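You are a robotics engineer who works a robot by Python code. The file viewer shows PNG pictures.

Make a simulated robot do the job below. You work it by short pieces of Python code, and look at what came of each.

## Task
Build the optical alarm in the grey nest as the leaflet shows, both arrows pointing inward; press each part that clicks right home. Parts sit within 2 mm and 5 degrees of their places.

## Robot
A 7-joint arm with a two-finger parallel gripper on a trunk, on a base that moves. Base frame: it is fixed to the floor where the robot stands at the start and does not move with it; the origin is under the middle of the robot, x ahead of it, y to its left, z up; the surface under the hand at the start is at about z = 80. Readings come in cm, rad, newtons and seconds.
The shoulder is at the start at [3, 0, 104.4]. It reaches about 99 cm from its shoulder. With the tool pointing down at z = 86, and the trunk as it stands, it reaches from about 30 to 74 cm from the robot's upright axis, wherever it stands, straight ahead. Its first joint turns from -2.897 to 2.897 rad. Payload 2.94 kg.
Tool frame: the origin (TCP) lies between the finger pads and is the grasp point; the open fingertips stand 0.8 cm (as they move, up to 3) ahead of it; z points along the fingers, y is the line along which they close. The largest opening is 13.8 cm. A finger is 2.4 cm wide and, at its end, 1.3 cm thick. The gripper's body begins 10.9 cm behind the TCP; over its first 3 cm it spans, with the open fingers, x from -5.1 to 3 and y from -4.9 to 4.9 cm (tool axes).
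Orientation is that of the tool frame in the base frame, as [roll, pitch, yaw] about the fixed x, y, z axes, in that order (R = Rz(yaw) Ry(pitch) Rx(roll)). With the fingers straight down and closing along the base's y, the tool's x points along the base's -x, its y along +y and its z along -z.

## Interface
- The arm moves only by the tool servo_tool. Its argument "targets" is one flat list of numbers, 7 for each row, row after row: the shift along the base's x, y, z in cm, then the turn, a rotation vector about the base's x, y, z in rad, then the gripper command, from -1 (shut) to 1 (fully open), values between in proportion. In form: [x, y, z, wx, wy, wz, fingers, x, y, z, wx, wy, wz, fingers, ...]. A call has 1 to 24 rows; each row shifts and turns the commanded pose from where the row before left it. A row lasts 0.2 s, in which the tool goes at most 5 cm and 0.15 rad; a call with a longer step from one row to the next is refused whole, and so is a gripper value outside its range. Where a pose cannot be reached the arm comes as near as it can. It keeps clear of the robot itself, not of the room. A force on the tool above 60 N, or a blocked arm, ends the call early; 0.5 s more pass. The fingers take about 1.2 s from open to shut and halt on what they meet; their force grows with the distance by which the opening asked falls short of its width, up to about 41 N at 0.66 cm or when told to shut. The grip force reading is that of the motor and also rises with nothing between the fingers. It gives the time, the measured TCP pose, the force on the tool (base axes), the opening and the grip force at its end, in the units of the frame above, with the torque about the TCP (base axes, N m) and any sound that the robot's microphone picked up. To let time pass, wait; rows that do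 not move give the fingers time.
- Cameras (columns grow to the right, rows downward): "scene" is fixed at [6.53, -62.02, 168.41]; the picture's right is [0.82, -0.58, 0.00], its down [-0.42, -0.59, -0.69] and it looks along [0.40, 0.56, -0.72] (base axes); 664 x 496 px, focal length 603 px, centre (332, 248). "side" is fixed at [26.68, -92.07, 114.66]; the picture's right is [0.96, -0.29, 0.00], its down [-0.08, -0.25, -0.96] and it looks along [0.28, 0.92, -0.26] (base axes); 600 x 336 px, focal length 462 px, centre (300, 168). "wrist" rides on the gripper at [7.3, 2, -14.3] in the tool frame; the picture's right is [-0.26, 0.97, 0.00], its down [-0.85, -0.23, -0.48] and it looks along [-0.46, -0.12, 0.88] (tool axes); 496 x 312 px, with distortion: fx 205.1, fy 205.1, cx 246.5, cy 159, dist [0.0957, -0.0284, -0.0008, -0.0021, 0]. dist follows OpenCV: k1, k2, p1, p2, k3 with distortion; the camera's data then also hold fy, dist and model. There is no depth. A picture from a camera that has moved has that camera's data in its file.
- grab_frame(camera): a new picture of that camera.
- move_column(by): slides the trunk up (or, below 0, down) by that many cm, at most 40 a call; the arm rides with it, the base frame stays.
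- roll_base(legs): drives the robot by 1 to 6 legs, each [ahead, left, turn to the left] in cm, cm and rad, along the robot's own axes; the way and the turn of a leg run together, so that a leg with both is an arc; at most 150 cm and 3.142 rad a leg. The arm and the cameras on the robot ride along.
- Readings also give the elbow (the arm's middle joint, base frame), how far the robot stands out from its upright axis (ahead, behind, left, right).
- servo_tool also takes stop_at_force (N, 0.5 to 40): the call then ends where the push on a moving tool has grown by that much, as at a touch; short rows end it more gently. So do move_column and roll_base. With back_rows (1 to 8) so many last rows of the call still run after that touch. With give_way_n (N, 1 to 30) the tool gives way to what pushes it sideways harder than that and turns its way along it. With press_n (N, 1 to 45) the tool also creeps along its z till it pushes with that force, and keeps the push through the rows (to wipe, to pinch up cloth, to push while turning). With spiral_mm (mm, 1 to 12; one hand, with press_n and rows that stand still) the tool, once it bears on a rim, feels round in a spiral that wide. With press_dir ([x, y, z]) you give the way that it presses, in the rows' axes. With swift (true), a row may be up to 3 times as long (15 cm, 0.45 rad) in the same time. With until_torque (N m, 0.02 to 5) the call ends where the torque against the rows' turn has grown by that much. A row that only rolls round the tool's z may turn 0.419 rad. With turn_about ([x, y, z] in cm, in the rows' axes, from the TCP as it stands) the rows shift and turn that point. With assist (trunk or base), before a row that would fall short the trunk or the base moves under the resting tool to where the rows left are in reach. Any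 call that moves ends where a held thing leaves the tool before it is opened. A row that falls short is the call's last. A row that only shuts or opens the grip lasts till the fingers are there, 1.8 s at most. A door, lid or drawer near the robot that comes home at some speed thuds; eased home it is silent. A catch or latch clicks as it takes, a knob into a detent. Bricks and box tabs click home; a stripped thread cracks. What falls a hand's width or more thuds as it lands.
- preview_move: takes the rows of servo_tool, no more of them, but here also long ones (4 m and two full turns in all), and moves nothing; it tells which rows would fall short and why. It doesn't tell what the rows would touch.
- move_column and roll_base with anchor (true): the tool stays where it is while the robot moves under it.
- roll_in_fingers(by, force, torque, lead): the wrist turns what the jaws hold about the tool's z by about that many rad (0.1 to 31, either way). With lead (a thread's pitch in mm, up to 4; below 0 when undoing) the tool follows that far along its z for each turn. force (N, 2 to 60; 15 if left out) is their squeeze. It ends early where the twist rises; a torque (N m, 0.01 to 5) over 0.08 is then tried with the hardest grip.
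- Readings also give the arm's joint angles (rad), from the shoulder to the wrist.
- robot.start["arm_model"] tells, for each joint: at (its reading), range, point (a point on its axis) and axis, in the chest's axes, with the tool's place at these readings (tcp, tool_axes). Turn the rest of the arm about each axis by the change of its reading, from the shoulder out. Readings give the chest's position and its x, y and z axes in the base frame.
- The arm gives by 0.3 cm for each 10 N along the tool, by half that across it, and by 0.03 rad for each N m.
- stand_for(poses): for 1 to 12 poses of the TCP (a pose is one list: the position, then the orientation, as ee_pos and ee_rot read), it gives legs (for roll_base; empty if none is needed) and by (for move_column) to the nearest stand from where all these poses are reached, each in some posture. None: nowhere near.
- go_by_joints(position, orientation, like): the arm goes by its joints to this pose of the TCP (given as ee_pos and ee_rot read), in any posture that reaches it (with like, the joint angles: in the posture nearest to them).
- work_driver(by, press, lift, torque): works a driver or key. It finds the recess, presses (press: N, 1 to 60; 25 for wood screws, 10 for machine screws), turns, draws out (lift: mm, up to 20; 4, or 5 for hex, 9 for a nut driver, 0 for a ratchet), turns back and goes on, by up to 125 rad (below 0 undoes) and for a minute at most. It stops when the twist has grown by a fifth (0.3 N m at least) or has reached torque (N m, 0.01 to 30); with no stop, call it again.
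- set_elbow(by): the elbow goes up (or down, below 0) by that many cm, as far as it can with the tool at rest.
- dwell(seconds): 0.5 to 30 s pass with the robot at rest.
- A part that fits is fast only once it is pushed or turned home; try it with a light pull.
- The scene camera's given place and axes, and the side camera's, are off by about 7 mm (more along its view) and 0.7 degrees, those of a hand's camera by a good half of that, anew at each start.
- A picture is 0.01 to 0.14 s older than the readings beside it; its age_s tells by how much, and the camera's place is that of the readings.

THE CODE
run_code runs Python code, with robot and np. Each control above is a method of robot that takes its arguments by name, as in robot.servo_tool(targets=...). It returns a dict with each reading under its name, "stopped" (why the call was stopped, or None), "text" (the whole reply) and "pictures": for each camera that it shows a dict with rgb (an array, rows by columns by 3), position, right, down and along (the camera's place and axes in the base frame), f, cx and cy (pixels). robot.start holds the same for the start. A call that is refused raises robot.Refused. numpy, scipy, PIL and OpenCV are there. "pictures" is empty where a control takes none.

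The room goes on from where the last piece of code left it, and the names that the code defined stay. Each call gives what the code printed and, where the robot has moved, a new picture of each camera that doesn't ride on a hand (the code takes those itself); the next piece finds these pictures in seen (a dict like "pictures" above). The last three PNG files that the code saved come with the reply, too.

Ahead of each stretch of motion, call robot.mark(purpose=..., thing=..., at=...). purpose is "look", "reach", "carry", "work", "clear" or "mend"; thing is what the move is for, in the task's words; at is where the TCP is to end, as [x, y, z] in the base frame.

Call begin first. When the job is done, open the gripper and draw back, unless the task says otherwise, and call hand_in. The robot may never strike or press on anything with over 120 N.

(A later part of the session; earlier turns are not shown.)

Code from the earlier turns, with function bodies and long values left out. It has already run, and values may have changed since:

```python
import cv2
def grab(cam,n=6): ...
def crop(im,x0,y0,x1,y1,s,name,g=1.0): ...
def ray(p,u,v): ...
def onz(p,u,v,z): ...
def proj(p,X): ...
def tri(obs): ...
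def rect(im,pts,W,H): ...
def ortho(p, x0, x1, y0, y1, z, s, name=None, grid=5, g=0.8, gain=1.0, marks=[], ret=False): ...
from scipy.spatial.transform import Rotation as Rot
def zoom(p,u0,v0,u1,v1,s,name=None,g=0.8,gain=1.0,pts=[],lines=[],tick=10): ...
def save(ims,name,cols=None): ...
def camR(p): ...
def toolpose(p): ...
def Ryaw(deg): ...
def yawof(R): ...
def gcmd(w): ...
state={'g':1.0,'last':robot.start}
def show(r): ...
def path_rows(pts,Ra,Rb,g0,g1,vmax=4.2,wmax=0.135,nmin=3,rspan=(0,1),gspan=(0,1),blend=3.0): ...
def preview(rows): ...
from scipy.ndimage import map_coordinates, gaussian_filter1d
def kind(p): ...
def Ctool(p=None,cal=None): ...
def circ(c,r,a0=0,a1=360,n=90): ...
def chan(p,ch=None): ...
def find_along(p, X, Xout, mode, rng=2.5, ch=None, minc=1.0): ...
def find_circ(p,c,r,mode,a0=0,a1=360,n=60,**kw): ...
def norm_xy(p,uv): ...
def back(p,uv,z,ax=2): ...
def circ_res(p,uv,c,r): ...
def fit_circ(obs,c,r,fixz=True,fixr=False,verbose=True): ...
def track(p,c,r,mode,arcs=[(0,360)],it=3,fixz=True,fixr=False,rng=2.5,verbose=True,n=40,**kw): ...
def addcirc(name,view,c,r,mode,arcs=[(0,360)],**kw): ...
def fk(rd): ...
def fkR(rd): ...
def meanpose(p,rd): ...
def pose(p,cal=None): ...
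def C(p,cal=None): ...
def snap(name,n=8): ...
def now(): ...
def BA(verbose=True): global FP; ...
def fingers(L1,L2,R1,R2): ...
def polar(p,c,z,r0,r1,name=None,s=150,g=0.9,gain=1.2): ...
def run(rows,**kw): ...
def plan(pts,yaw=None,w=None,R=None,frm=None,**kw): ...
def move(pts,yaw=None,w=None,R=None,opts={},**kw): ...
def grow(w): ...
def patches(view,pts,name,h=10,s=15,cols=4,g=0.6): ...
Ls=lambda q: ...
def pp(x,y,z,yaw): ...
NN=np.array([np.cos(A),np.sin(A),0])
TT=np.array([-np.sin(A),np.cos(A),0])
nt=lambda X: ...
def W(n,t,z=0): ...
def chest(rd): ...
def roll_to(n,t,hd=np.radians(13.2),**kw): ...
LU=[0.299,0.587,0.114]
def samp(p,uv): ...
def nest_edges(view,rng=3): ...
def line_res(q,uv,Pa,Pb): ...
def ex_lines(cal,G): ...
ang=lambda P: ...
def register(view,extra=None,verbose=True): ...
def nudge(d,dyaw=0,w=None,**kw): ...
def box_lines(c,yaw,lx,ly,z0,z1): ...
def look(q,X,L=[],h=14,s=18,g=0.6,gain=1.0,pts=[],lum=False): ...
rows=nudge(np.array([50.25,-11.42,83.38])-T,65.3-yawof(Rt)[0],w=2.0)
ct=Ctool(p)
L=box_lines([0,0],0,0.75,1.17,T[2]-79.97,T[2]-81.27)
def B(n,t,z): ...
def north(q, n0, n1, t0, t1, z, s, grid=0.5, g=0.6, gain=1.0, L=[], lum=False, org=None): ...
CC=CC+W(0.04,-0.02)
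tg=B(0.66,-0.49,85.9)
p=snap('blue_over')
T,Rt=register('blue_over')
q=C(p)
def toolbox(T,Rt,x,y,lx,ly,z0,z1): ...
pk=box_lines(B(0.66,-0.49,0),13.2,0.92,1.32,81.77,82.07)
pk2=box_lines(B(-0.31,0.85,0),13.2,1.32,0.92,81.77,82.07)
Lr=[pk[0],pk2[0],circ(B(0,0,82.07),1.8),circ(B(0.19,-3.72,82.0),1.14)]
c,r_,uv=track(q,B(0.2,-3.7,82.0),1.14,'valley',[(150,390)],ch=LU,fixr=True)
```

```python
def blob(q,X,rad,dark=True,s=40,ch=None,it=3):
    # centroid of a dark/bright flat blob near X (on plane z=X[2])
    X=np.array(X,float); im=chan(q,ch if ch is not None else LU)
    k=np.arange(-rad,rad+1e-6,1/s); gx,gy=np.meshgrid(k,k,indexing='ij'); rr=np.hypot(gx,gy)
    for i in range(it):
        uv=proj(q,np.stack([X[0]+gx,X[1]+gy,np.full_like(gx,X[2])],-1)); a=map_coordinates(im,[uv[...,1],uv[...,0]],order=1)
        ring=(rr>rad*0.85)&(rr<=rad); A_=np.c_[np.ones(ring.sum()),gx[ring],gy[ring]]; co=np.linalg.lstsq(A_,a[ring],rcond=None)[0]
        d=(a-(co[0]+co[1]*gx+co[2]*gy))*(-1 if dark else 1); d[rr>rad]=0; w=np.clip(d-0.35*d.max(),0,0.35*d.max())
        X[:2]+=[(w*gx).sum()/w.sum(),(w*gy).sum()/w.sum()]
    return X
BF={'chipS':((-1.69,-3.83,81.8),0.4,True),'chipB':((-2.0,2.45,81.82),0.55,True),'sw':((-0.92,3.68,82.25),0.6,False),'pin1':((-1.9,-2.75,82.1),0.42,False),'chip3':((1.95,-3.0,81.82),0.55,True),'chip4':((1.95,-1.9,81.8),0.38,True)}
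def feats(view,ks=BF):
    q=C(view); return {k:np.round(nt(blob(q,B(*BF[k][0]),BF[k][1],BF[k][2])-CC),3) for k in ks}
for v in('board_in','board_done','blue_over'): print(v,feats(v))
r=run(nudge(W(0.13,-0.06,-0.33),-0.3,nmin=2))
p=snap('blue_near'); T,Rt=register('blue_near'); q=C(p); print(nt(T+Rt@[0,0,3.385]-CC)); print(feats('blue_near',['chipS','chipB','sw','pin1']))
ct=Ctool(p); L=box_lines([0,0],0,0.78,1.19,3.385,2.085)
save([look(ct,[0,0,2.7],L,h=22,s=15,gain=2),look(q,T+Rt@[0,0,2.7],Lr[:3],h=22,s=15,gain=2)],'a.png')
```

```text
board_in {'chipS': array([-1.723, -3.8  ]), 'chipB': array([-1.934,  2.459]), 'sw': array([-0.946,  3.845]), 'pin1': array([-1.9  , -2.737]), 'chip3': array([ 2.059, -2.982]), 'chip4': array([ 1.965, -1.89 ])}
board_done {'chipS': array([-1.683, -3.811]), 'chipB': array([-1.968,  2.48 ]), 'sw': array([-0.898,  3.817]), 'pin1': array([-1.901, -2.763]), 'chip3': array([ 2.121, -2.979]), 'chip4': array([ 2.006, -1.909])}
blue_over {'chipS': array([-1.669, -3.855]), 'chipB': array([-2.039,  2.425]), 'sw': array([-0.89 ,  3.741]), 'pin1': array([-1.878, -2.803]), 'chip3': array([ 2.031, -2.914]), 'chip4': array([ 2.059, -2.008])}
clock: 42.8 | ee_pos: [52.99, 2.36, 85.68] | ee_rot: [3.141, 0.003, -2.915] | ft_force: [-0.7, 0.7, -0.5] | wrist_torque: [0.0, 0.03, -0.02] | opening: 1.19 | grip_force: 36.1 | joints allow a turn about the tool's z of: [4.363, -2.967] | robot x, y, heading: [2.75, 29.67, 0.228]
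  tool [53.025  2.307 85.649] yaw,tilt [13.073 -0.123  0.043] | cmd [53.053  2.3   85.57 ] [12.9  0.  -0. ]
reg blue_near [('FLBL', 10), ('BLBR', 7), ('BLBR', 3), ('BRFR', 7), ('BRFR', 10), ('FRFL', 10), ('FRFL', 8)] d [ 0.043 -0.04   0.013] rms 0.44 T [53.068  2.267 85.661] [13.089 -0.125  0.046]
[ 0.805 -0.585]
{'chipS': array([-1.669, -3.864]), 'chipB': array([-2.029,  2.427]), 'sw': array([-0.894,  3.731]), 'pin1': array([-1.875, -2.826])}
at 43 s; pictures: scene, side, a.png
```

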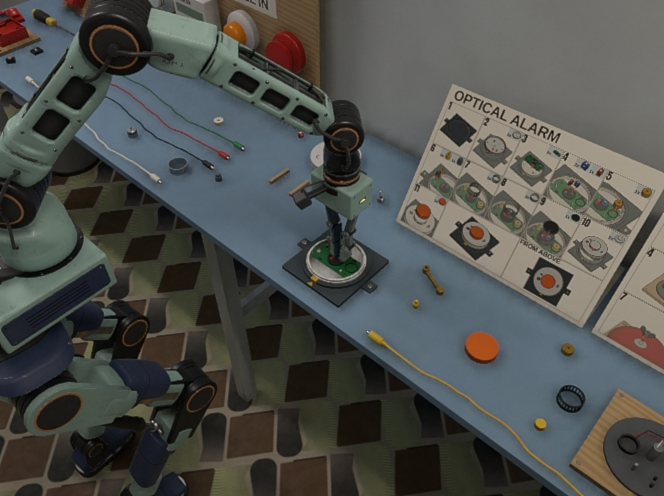

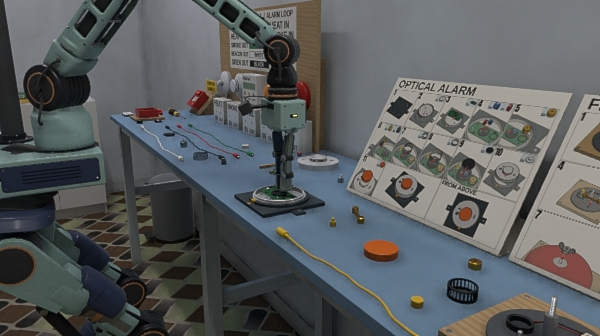

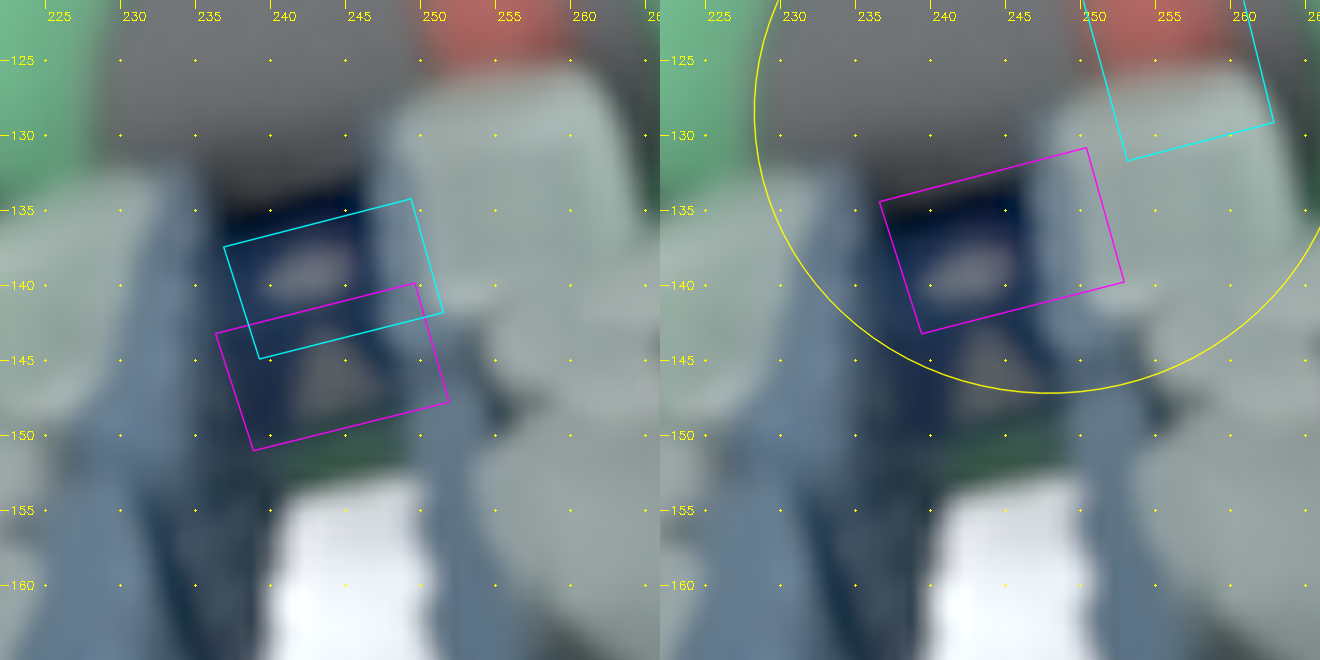

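```python
def down(d,first=(0,0,0),dz=0.15,stop=5,dyaw=0):
    g=state['g']; n=int(np.ceil(d/dz))
    rows=[[first[0],first[1],first[2],0,0,np.radians(dyaw),g]] if np.any(first) or dyaw else []
    return run(rows+[[0,0,-d/n,0,0,0,g]]*n,stop_at_force=stop)
r=down(1.1,W(-0.09,0.045,-0.04),dz=0.12,stop=4)
p=snap('blue_in'); T,Rt=register('blue_in'); q=C(p); print(nt(T+Rt@[0,0,3.385]-CC),(T+Rt@[0,0,3.385])[2]); print(feats('blue_in',['chipS','chipB','sw','pin1']))
ct=Ctool(p)
save([look(ct,[0,0,2.7],L,h=22,s=15,gain=2),look(q,T+Rt@[0,0,2.7],Lr[:3],h=22,s=15,gain=2)],'a.png')
```

```text
clock: 45.0 | ee_pos: [52.98, 2.44, 85.24] | ee_rot: [3.141, 0.003, -2.915] | ft_force: [0.1, 0.5, 0.3] | wrist_torque: [0.01, -0.01, 0.0] | opening: 1.19 | grip_force: 35.8 | joints allow a turn about the tool's z of: [4.363, -2.967] | robot x, y, heading: [2.75, 29.67, 0.228] | heard: snap | stopped in row 9: the force on the tool changed by as much as was asked; the commanded pose now lies on the row's line, as far along as the tool got
STOPPED stopped in row 9: the force on the tool changed by as much as was asked; the commanded pose now lies on the row's line, as far along as the tool got
  tool [52.963  2.367 85.166] yaw,tilt [13.06  -0.106  0.081] | cmd [52.955  2.323 84.43 ] [12.9  0.  -0. ]
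reg blue_in [('FLBL', 10), ('BLBR', 7), ('BLBR', 3), ('BRFR', 6), ('BRFR', 10), ('FRFL', 10), ('FRFL', 8)] d [ 0.003 -0.059 -0.007] rms 0.32 T [52.966  2.308 85.158] [13.08  -0.123  0.08 ]
[ 0.715 -0.519] 81.77338084533312
{'chipS': array([-1.675, -3.834]), 'chipB': array([-2.023,  2.474]), 'sw': array([-0.882,  3.801]), 'pin1': array([-1.892, -2.781])}
at 45 s; pictures: scene, side, a.png
```

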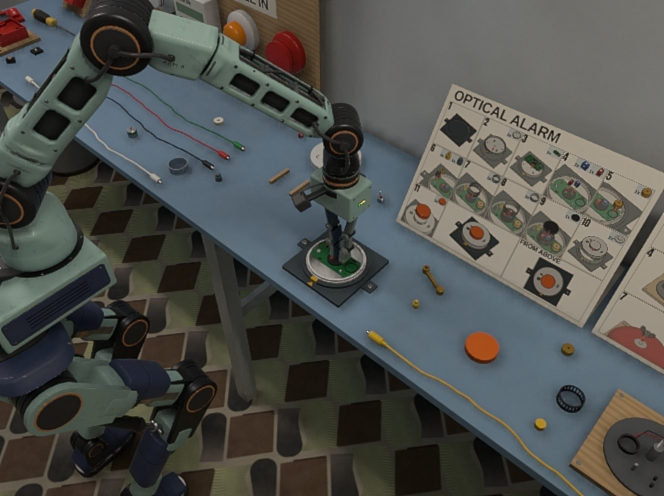

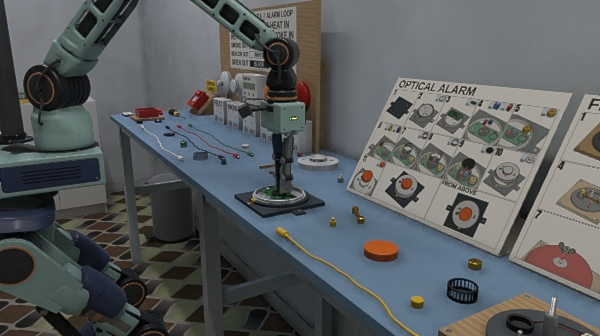

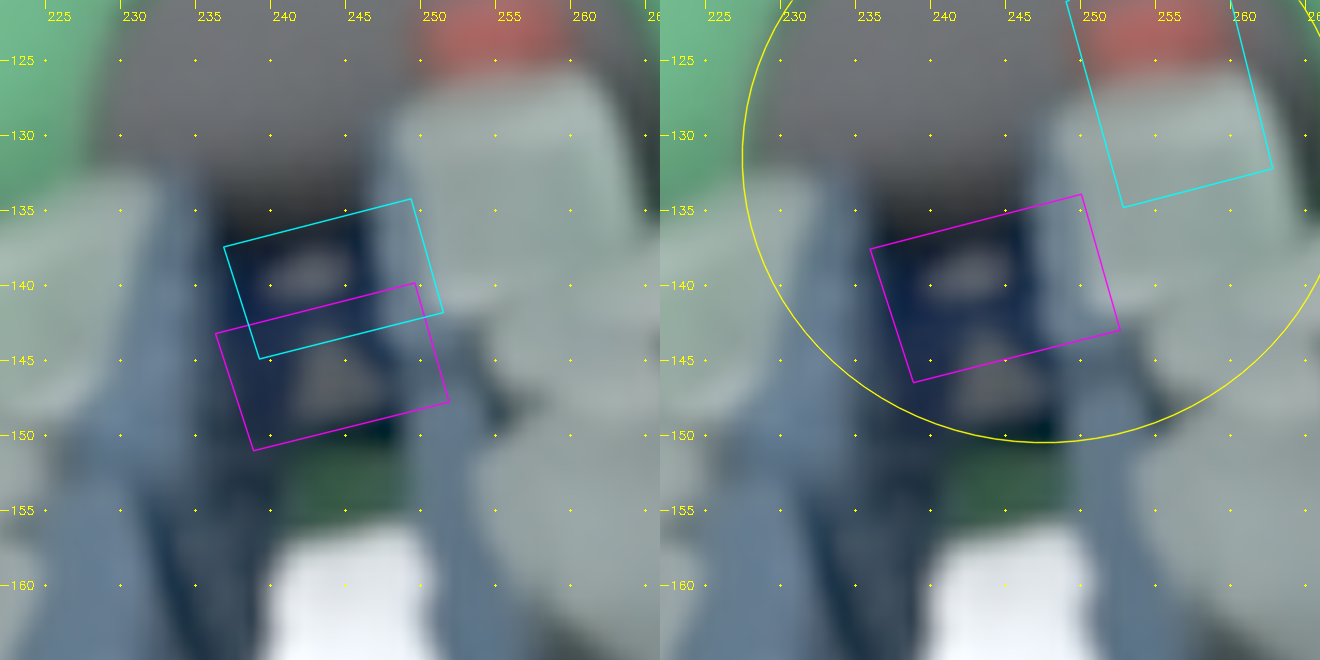

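```python
def press(d,hold=1,dz=0.25):
    g=state['g']; n=int(np.ceil(d/dz)); return run([[0,0,-d/n,0,0,0,g]]*n+[[0,0,0,0,0,0,g]]*hold)
def release(d,w,up=3.0):
    g=state['g']; go=gcmd(w)
    return run(([[0,0,d,0,0,0,g]] if d else [])+[[0,0,0,0,0,0,go]]+[[0,0,up*k,0,0,0,go] for k in(0.25,0.45,0.3)])
robot.mark(purpose='work',thing='press the blue optic home',at=[52.97,2.31,85.15])
r=press(0.55)
robot.mark(purpose='clear',thing='blue optic',at=[52.97,2.31,88.5])
r=release(0.5,1.9,3.4)
p=snap('blue_done'); register('blue_done'); q=C(p); print(feats('blue_done',['chipS','chipB','sw','pin1']))
save([north(q,-3,3,-5.5,5.5,82.07,110,L=box_lines(B(0.68,-0.5,0),13.2,0.8,1.2,82.07,83.07))],'a.png')
cr=[69.35,42.28]; L=box_lines(cr,10,1.2,0.8,79.97,81.3)
vs=['rolled1','base_hi','scene','side']
save([look(C(v),cr+[80.7],L,h=9,s=22) for v in vs]+[look(C(v),cr+[80.7],h=9,s=22) for v in vs],'b.png',4)
```

```text
clock: 45.9 | ee_pos: [52.89, 2.52, 85.15] | ee_rot: [-3.14, 0.005, -2.915] | ft_force: [-0.7, 0.6, 10.5] | wrist_torque: [0.05, 0.05, 0.02] | opening: 1.19 | grip_force: 35.6 | joints allow a turn about the tool's z of: [4.363, -2.967] | robot x, y, heading: [2.75, 29.67, 0.228]
  tool [52.941  2.433 85.118] yaw,tilt [13.094 -0.271 -0.031] | cmd [52.963  2.367 84.616] [13.06  -0.106  0.081]
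clock: 47.5 | ee_pos: [52.91, 2.3, 88.61] | ee_rot: [-3.141, 0.006, -2.914] | ft_force: [0.0, 0.1, 0.5] | wrist_torque: [0.03, 0.03, 0.01] | opening: 1.88 | grip_force: 0.1 | joints allow a turn about the tool's z of: [4.363, -2.967] | robot x, y, heading: [2.75, 29.67, 0.228]
  tool [52.939  2.309 88.558] yaw,tilt [13.079 -0.248  0.01 ] | cmd [52.963  2.367 88.516] [13.06  -0.106  0.081]
reg blue_done [('FLBL', 10), ('BLBR', 5), ('BLBR', 4), ('BRFR', 7), ('BRFR', 10), ('FRFL', 10), ('FRFL', 10)] d [ 0.028 -0.038  0.002] rms 0.28 T [52.967  2.271 88.56 ] [13.09  -0.261  0.01 ]
{'chipS': array([-1.665, -3.741]), 'chipB': array([-2.031,  2.533]), 'sw': array([-0.875,  3.856]), 'pin1': array([-1.865, -2.704])}
at 47 s; pictures: scene, side, a.png, b.png
```

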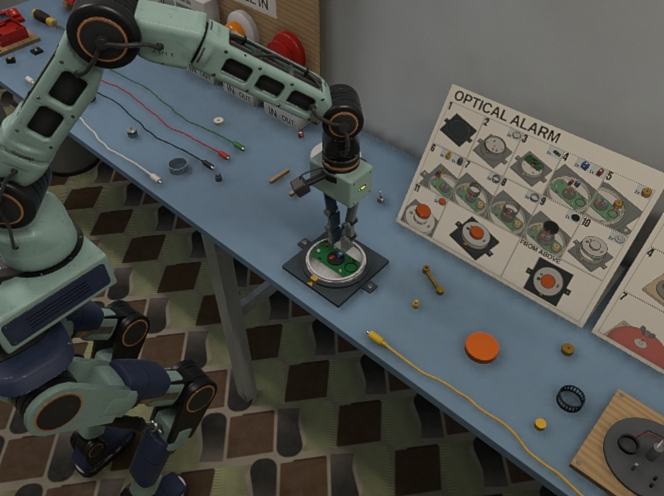

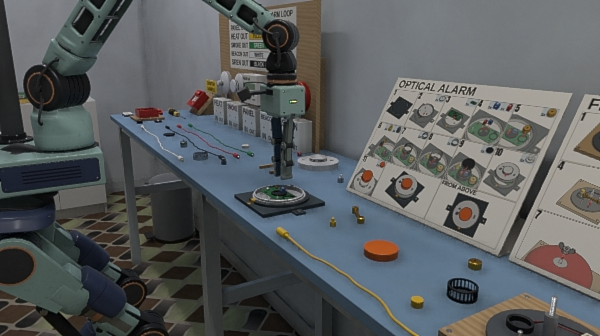

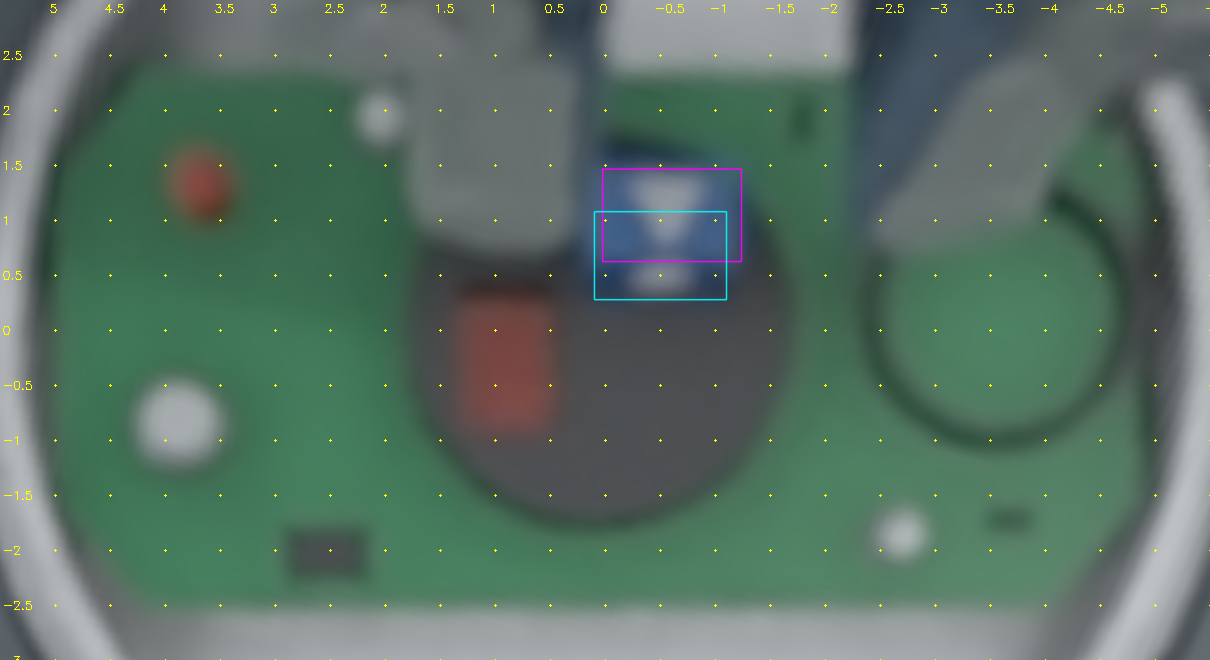

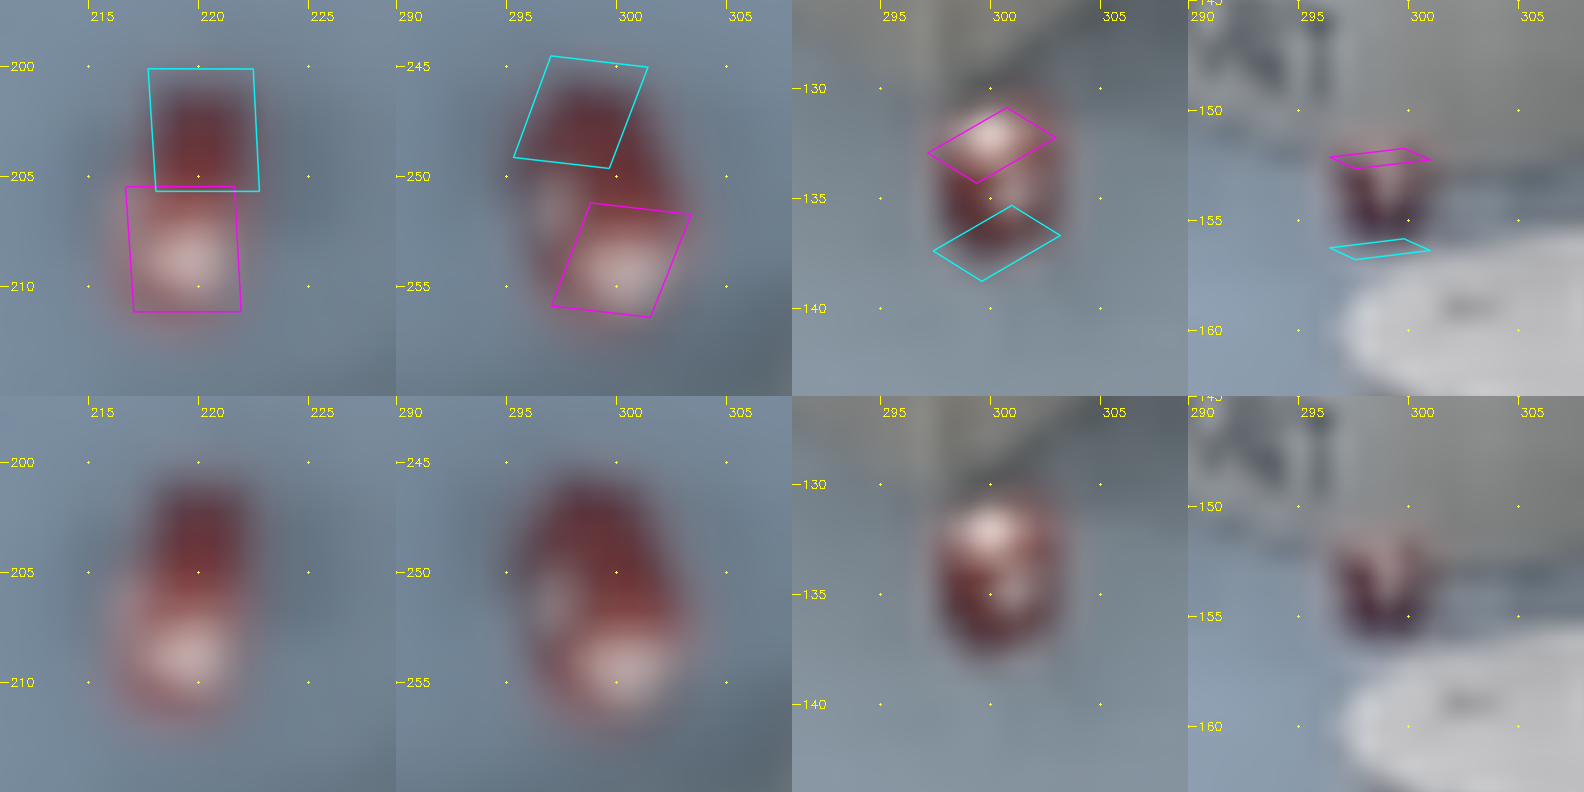

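```python
def Rlean(yaw,th): return Ryaw(yaw)@Rot.from_euler('y',-th,degrees=True).as_matrix()
Rr=Rlean(103,14); red=np.array([69.42,42.30,0])
tg=red-0.25*TT+[0,0,80.45]-Rr@[1.2,0,2.88]; print(tg,nt(tg))
hv=tg+[0,0,2.8]-0.9*TT
robot.mark(purpose='reach',thing='red optic with the arrow',at=[float(x) for x in tg])
rows=plan([hv+W(-2.5,-2.5,3),hv],R=Rr,w=2.6,rspan=(0,0.85)); preview(rows); print(len(rows))
r=run(rows)
p=snap('red_hi'); q=C(p); zoom(p,0,0,496,312,3,'a.png',tick=20)
L=box_lines(red,13,1.2,0.8,79.97,81.27)
save([look(q,red+[0,0,80.7],L,h=16,s=18),look(q,red+[0,0,80.7],h=16,s=18),north(q,-1.8,1.8,-1.8,1.8,81.27,160,org=red)],'b.png')
```

```text
[69.372 42.512 83.535] [77.247 25.548]
every row is in reach
17
clock: 51.3 | ee_pos: [69.59, 41.6, 86.26] | ee_rot: [3.139, 0.244, -1.345] | ft_force: [0.0, -0.1, 0.3] | wrist_torque: [-0.02, 0.01, 0.04] | opening: 2.48 | grip_force: 0.1 | joints allow a turn about the tool's z of: [5.061, -1.571] | robot x, y, heading: [2.75, 29.67, 0.228]
  tool [69.663 41.616 86.192] yaw,tilt [102.59    3.252  13.552] | cmd [69.577 41.636 86.335] [102.626   3.12   13.655]
at 51 s; pictures: scene, side, a.png, b.png
```

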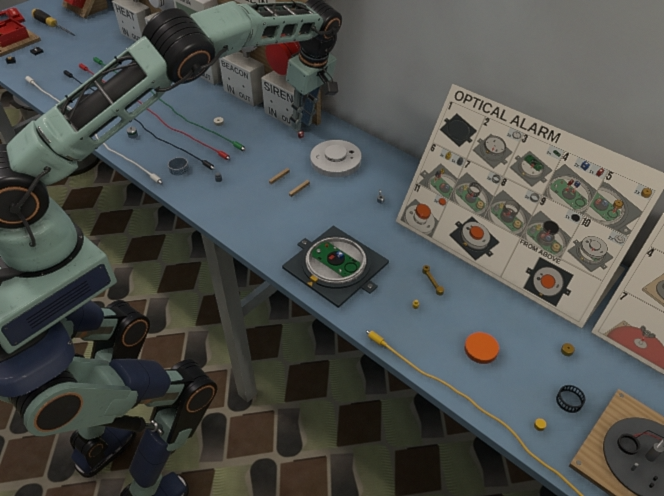

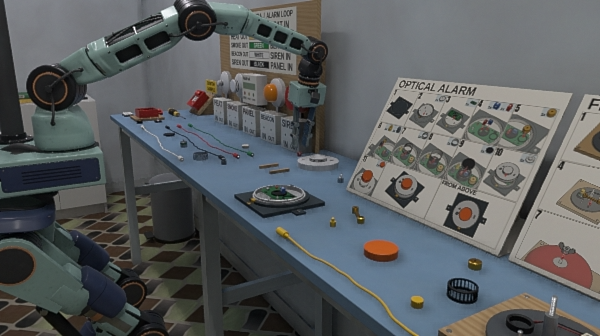

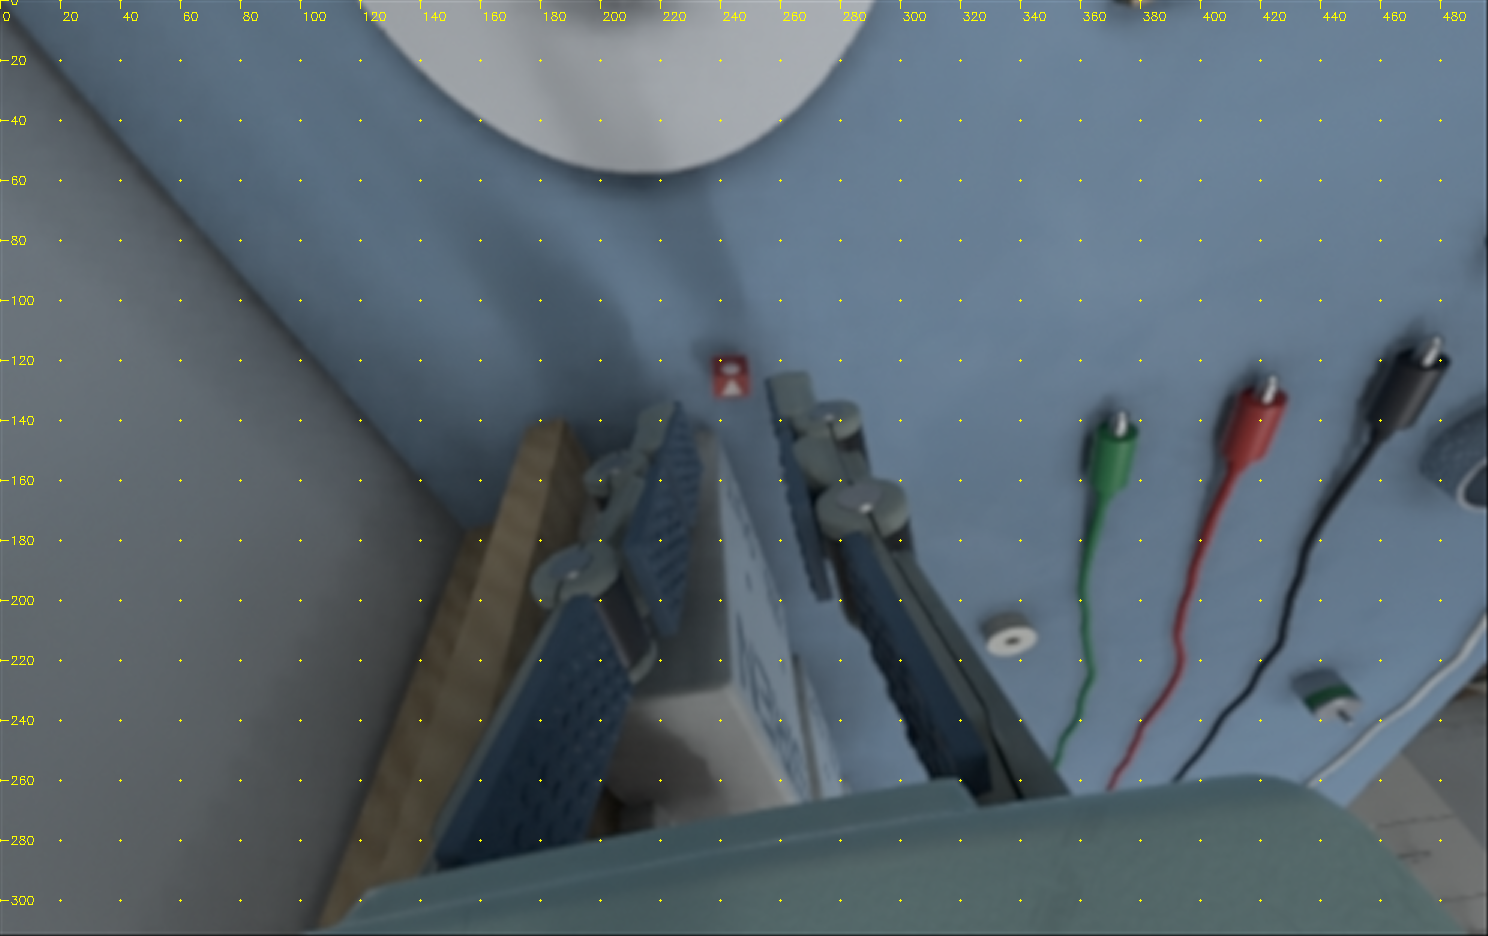

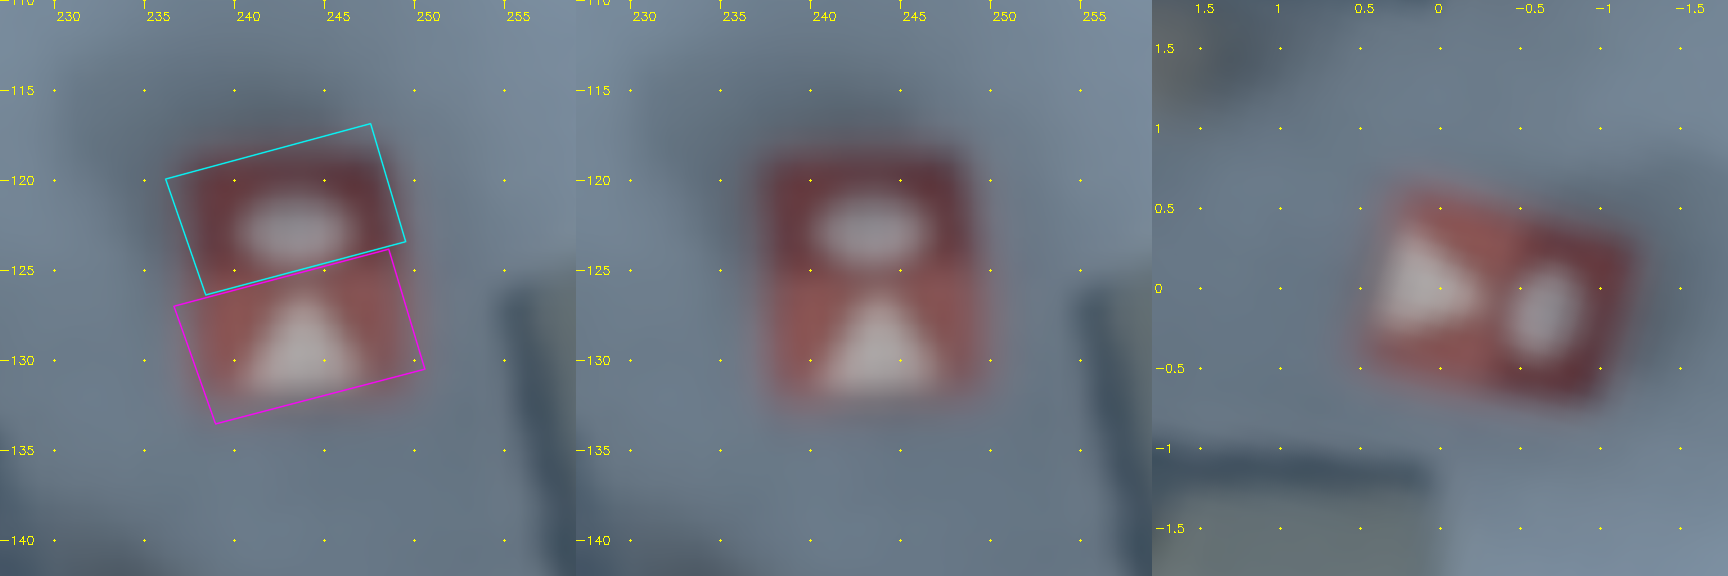

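```python
L=box_lines([69.44,42.30],0.5,1.2,0.8,79.97,81.27); ims=[look(q,red+[0,0,80.7],L,h=16,s=18)]
red=np.array([69.44,42.30,0]); Rr=Rlean(90.5,14)
tg=red+[0,-0.25,80.47]-Rr@[1.2,0,2.88]; print(tg)
rows=plan([tg+[-0.04,0.01,1.5],tg+[-0.04,0.01,0.12]],R=Rr,w=2.2,blend=0.8,nmin=5)
r=run(rows)
p=snap('red_lo'); q=C(p); T,Rt=pose(p); print('corner',T+Rt@[1.2,0,2.88],'red in tool',Rt.T@(red+[0,0,80.9]-T))
ims+=[look(q,red+[0,0,80.7],L,h=16,s=18),look(q,red+[0,0,80.7],h=16,s=18)]; save(ims,'a.png')
```

```text
[69.436 42.518 83.555]
clock: 52.5 | ee_pos: [69.38, 42.49, 83.68] | ee_rot: [3.137, 0.244, -1.561] | ft_force: [0.2, -0.4, -0.1] | wrist_torque: [0.01, -0.01, 0.03] | opening: 2.19 | grip_force: 0.0 | joints allow a turn about the tool's z of: [4.887, -1.92] | robot x, y, heading: [2.75, 29.67, 0.228]
  tool [69.453 42.45  83.636] yaw,tilt [90.58   0.33  13.976] | cmd [69.396 42.528 83.675] [90.485  0.121 13.999]
corner [69.449 41.982 80.552] red in tool [0.807 0.006 2.619]
at 53 s; pictures: scene, side, a.png
```

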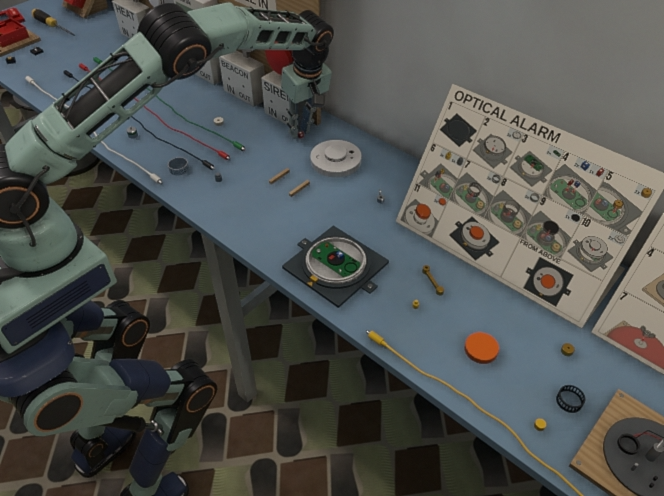

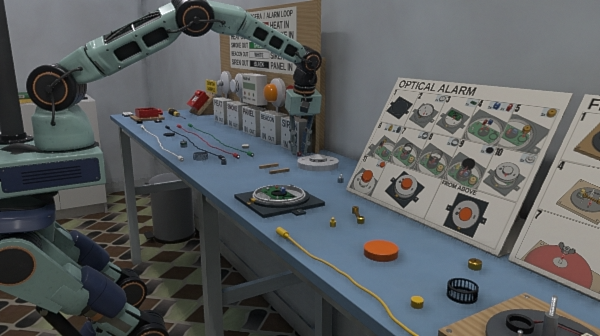

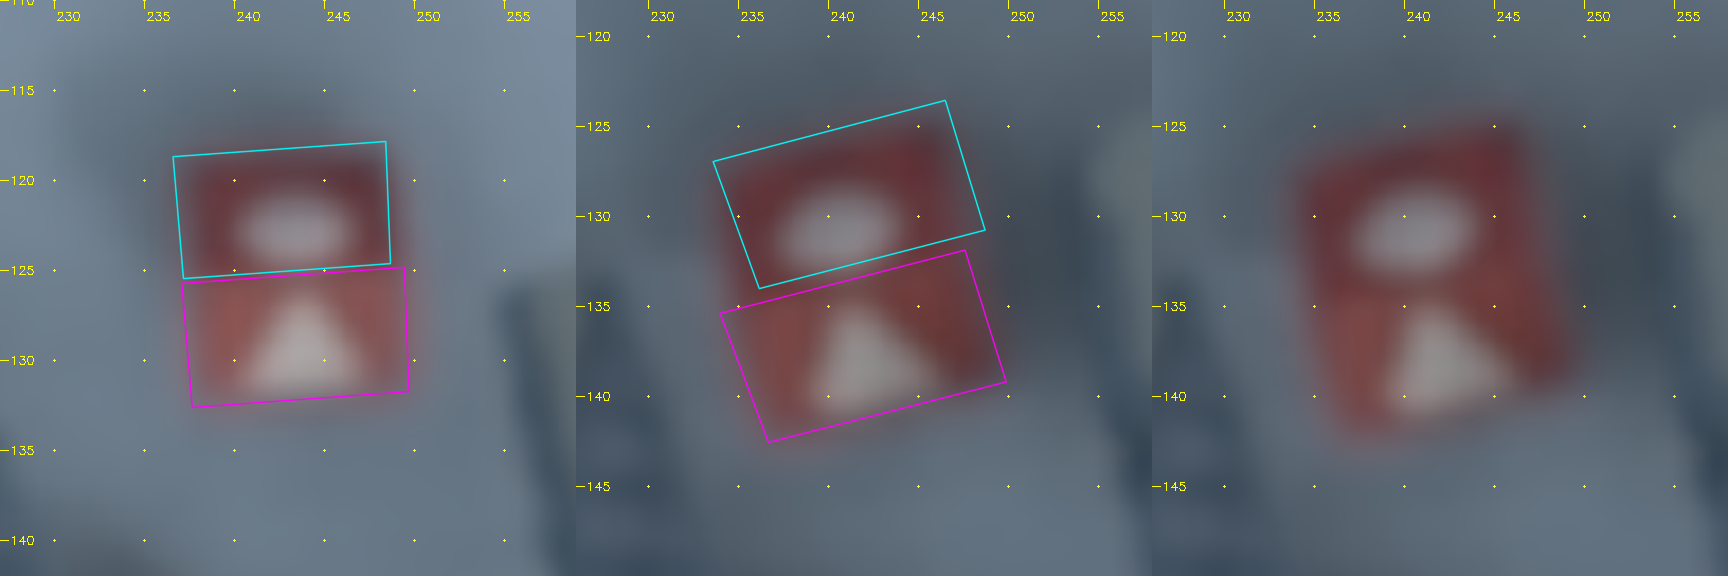

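```python
r=run(grow(0.3))
p=snap('red_grip'); ct=Ctool(p)
T,Rt=pose('red_lo'); Lt=[(l-T)@Rt for l in box_lines(red,0.5,1.2,0.8,79.97,81.27)]; rb=Rt.T@(red+[0,0,79.97]-T); rb[1]=0; print(rb)
ims=[look(ct,rb-[0,0,.6],Lt,h=16,s=18)]
assert 1.05<r['opening']<1.3
Rp=Rlean(103.2,14); CC=CC+W(0.01,0.06)
tg=B(-0.30,0.85,81.77)-Rp@rb; print(tg)
robot.mark(purpose='carry',thing='red optic into the red pocket, arrow inward',at=[float(x) for x in tg])
T=state['cT']
rows=plan([T+[0,-0.5,5],tg+[0,0,4.2],tg+[0,0,1.6]],R=Rp,rspan=(0.2,0.85),blend=2.5); preview(rows)
r=run(rows)
p=snap('red_over'); T,Rt=register('red_over'); q=C(p); print(nt(T+Rt@rb-CC),(T+Rt@rb)[2]); print(feats('red_over',['chipS','pin1','chip3','chip4']))
ims+=[look(Ctool(p),rb-[0,0,.6],Lt,h=16,s=18,gain=1.5)]; save(ims,'a.png')
pk2=box_lines(B(-0.31,0.85,0),13.2,1.32,0.92,81.77,82.07); Lr=[pk2[0],circ(B(0,0,82.07),1.8),circ(B(0.19,-3.72,82.0),1.14),box_lines(B(0.68,-0.5,0),13.2,0.8,1.2,82.07,83.07)[0]]
save([north(q,-3,3,-5.5,5.5,82.07,120,L=Lr),north(q,-3,3,-5.5,5.5,82.07,120)],'b.png',1)
```

```text
clock: 53.3 | ee_pos: [69.33, 42.52, 83.66] | ee_rot: [3.137, 0.244, -1.561] | ft_force: [0.2, 0.0, 0.1] | mean force: [0.13, -0.14, 0.4] | wrist_torque: [-0.01, 0.01, 0.0] | opening: 1.19 | grip_force: 29.1 | joints allow a turn about the tool's z of: [4.887, -1.92] | robot x, y, heading: [2.75, 29.67, 0.228]
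  tool [69.397 42.485 83.593] yaw,tilt [90.549  0.348 13.977] | cmd [69.396 42.528 83.675] [90.485  0.121 13.999]
[1.032 0.    3.522]
[51.634  3.619 85.437]
every row is in reach
clock: 56.6 | ee_pos: [51.48, 3.71, 87.08] | ee_rot: [-3.138, 0.243, -1.339] | ft_force: [-0.6, 0.6, 0.0] | wrist_torque: [-0.02, 0.0, 0.01] | opening: 1.19 | grip_force: 29.6 | joints allow a turn about the tool's z of: [5.934, -1.222] | robot x, y, heading: [2.75, 29.67, 0.228]
  tool [51.521  3.696 86.984] yaw,tilt [102.907   2.979  13.588] | cmd [51.634  3.619 87.037] [102.821   3.167  13.644]
reg red_over [('FLBL', 7), ('FLBL', 2), ('BLBR', 10), ('BLBR', 10), ('FRFL', 8), ('FRFL', 10)] d [-0.035 -0.037 -0.024] rms 0.32 T [51.486  3.659 86.961] [102.912   2.967  13.594]
[-0.422  0.916] 83.29439616724285
{'chipS': array([-1.69 , -3.736]), 'pin1': array([-1.887, -2.671]), 'chip3': array([ 2.13 , -2.977]), 'chip4': array([ 2.004, -1.83 ])}
at 57 s; pictures: scene, side, a.png, b.png
```

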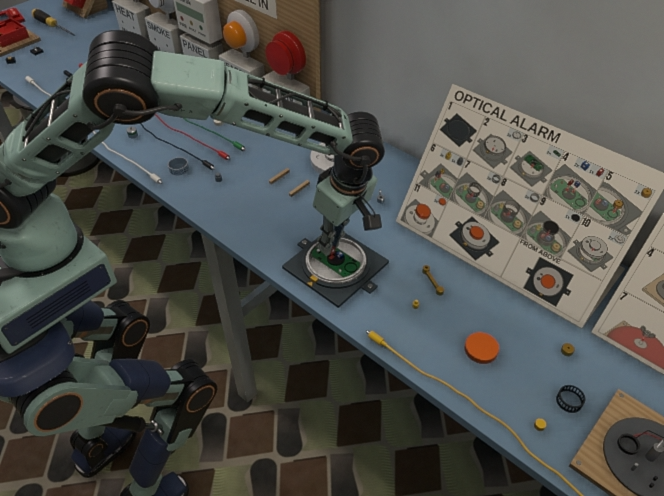

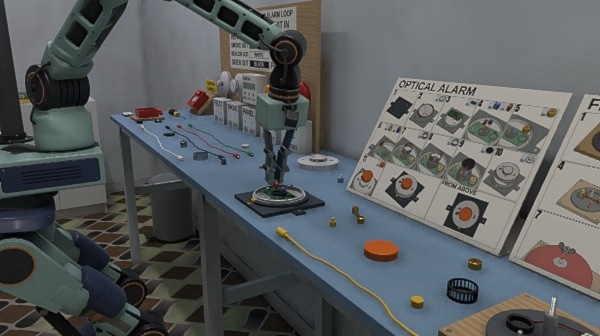

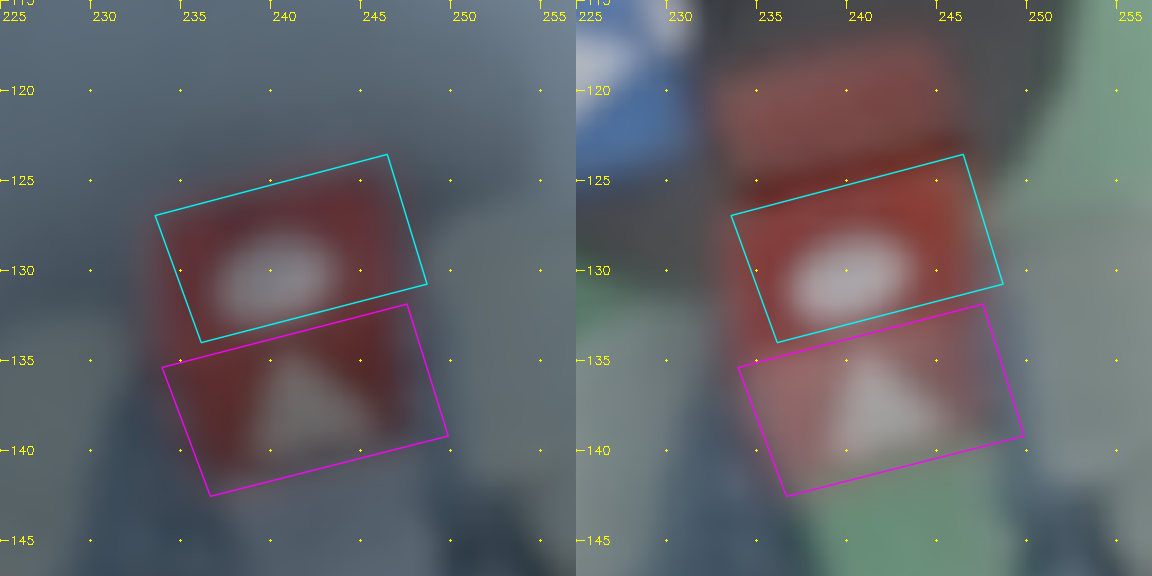

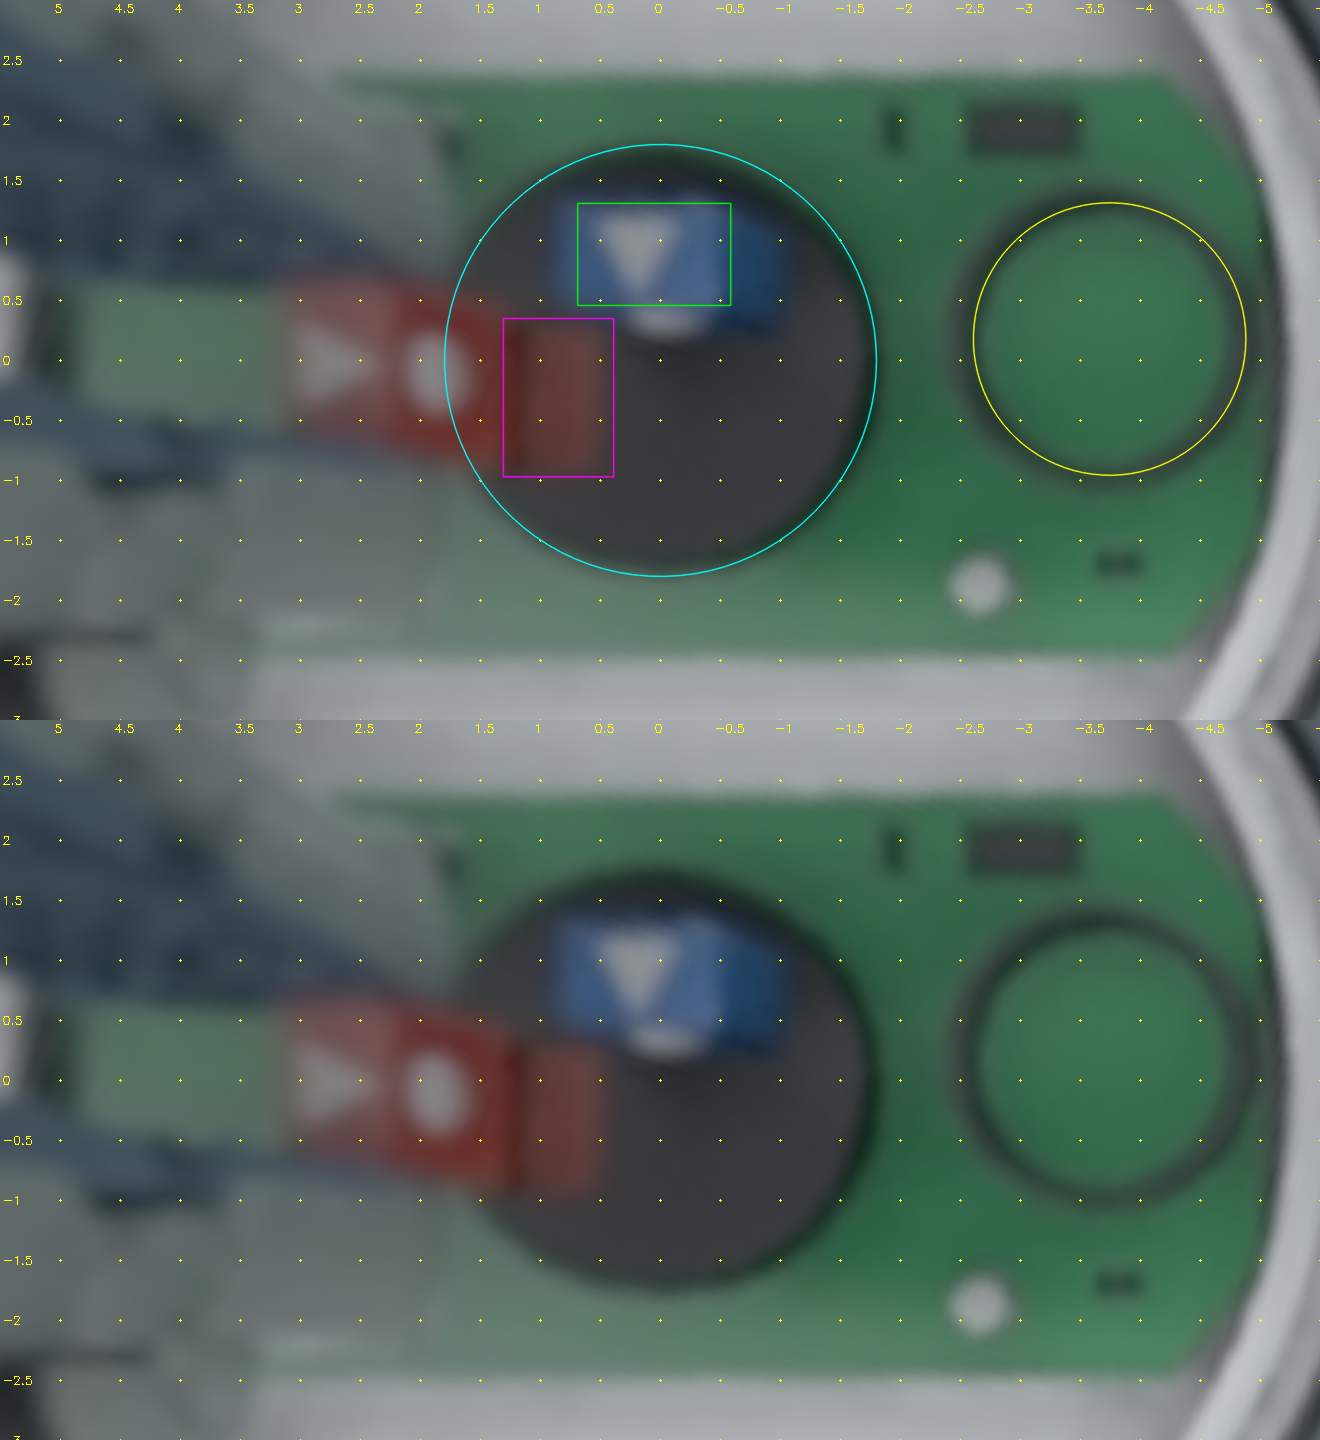

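```python
r=run(nudge(W(0.04,0.06,-1.02),0,nmin=3))
rb2=rb+[0.04,-0.025,0]
p=snap('red_near'); T,Rt=register('red_near'); q=C(p); print(nt(T+Rt@rb2-CC),(T+Rt@rb2)[2]); print(feats('red_near',['chipS','pin1','chip3','chip4']))
pk2=box_lines(B(-0.31,0.925,0),13.2,1.32,0.92,81.77,82.07)
save([look(Ctool(p),rb-[0,0,.6],Lt,h=18,s=16,gain=1.7),look(q,T+Rt@(rb-[0,0,.6]),[pk2[0]],h=18,s=16,gain=1.7)],'a.png')
```

```text
clock: 57.4 | ee_pos: [51.65, 3.74, 85.84] | ee_rot: [-3.138, 0.244, -1.339] | ft_force: [-0.2, 0.5, -0.2] | wrist_torque: [0.01, 0.0, -0.01] | opening: 1.19 | grip_force: 29.1 | joints allow a turn about the tool's z of: [5.934, -1.222] | robot x, y, heading: [2.75, 29.67, 0.228]
  tool [51.633  3.686 85.822] yaw,tilt [102.868   3.016  13.662] | cmd [51.66   3.687 86.017] [102.821   3.167  13.644]
reg red_near [('FLBL', 7), ('BLBR', 10), ('BLBR', 10), ('FRFL', 8), ('FRFL', 10)] d [-0.021 -0.008  0.095] rms 0.33 T [51.612  3.678 85.918] [102.856   3.013  13.666]
[-0.273  0.873] 82.24143013203343
{'chipS': array([-1.683, -3.746]), 'pin1': array([-1.871, -2.684]), 'chip3': array([ 2.128, -2.979]), 'chip4': array([ 2.003, -1.838])}
at 57 s; pictures: scene, side, a.png
```

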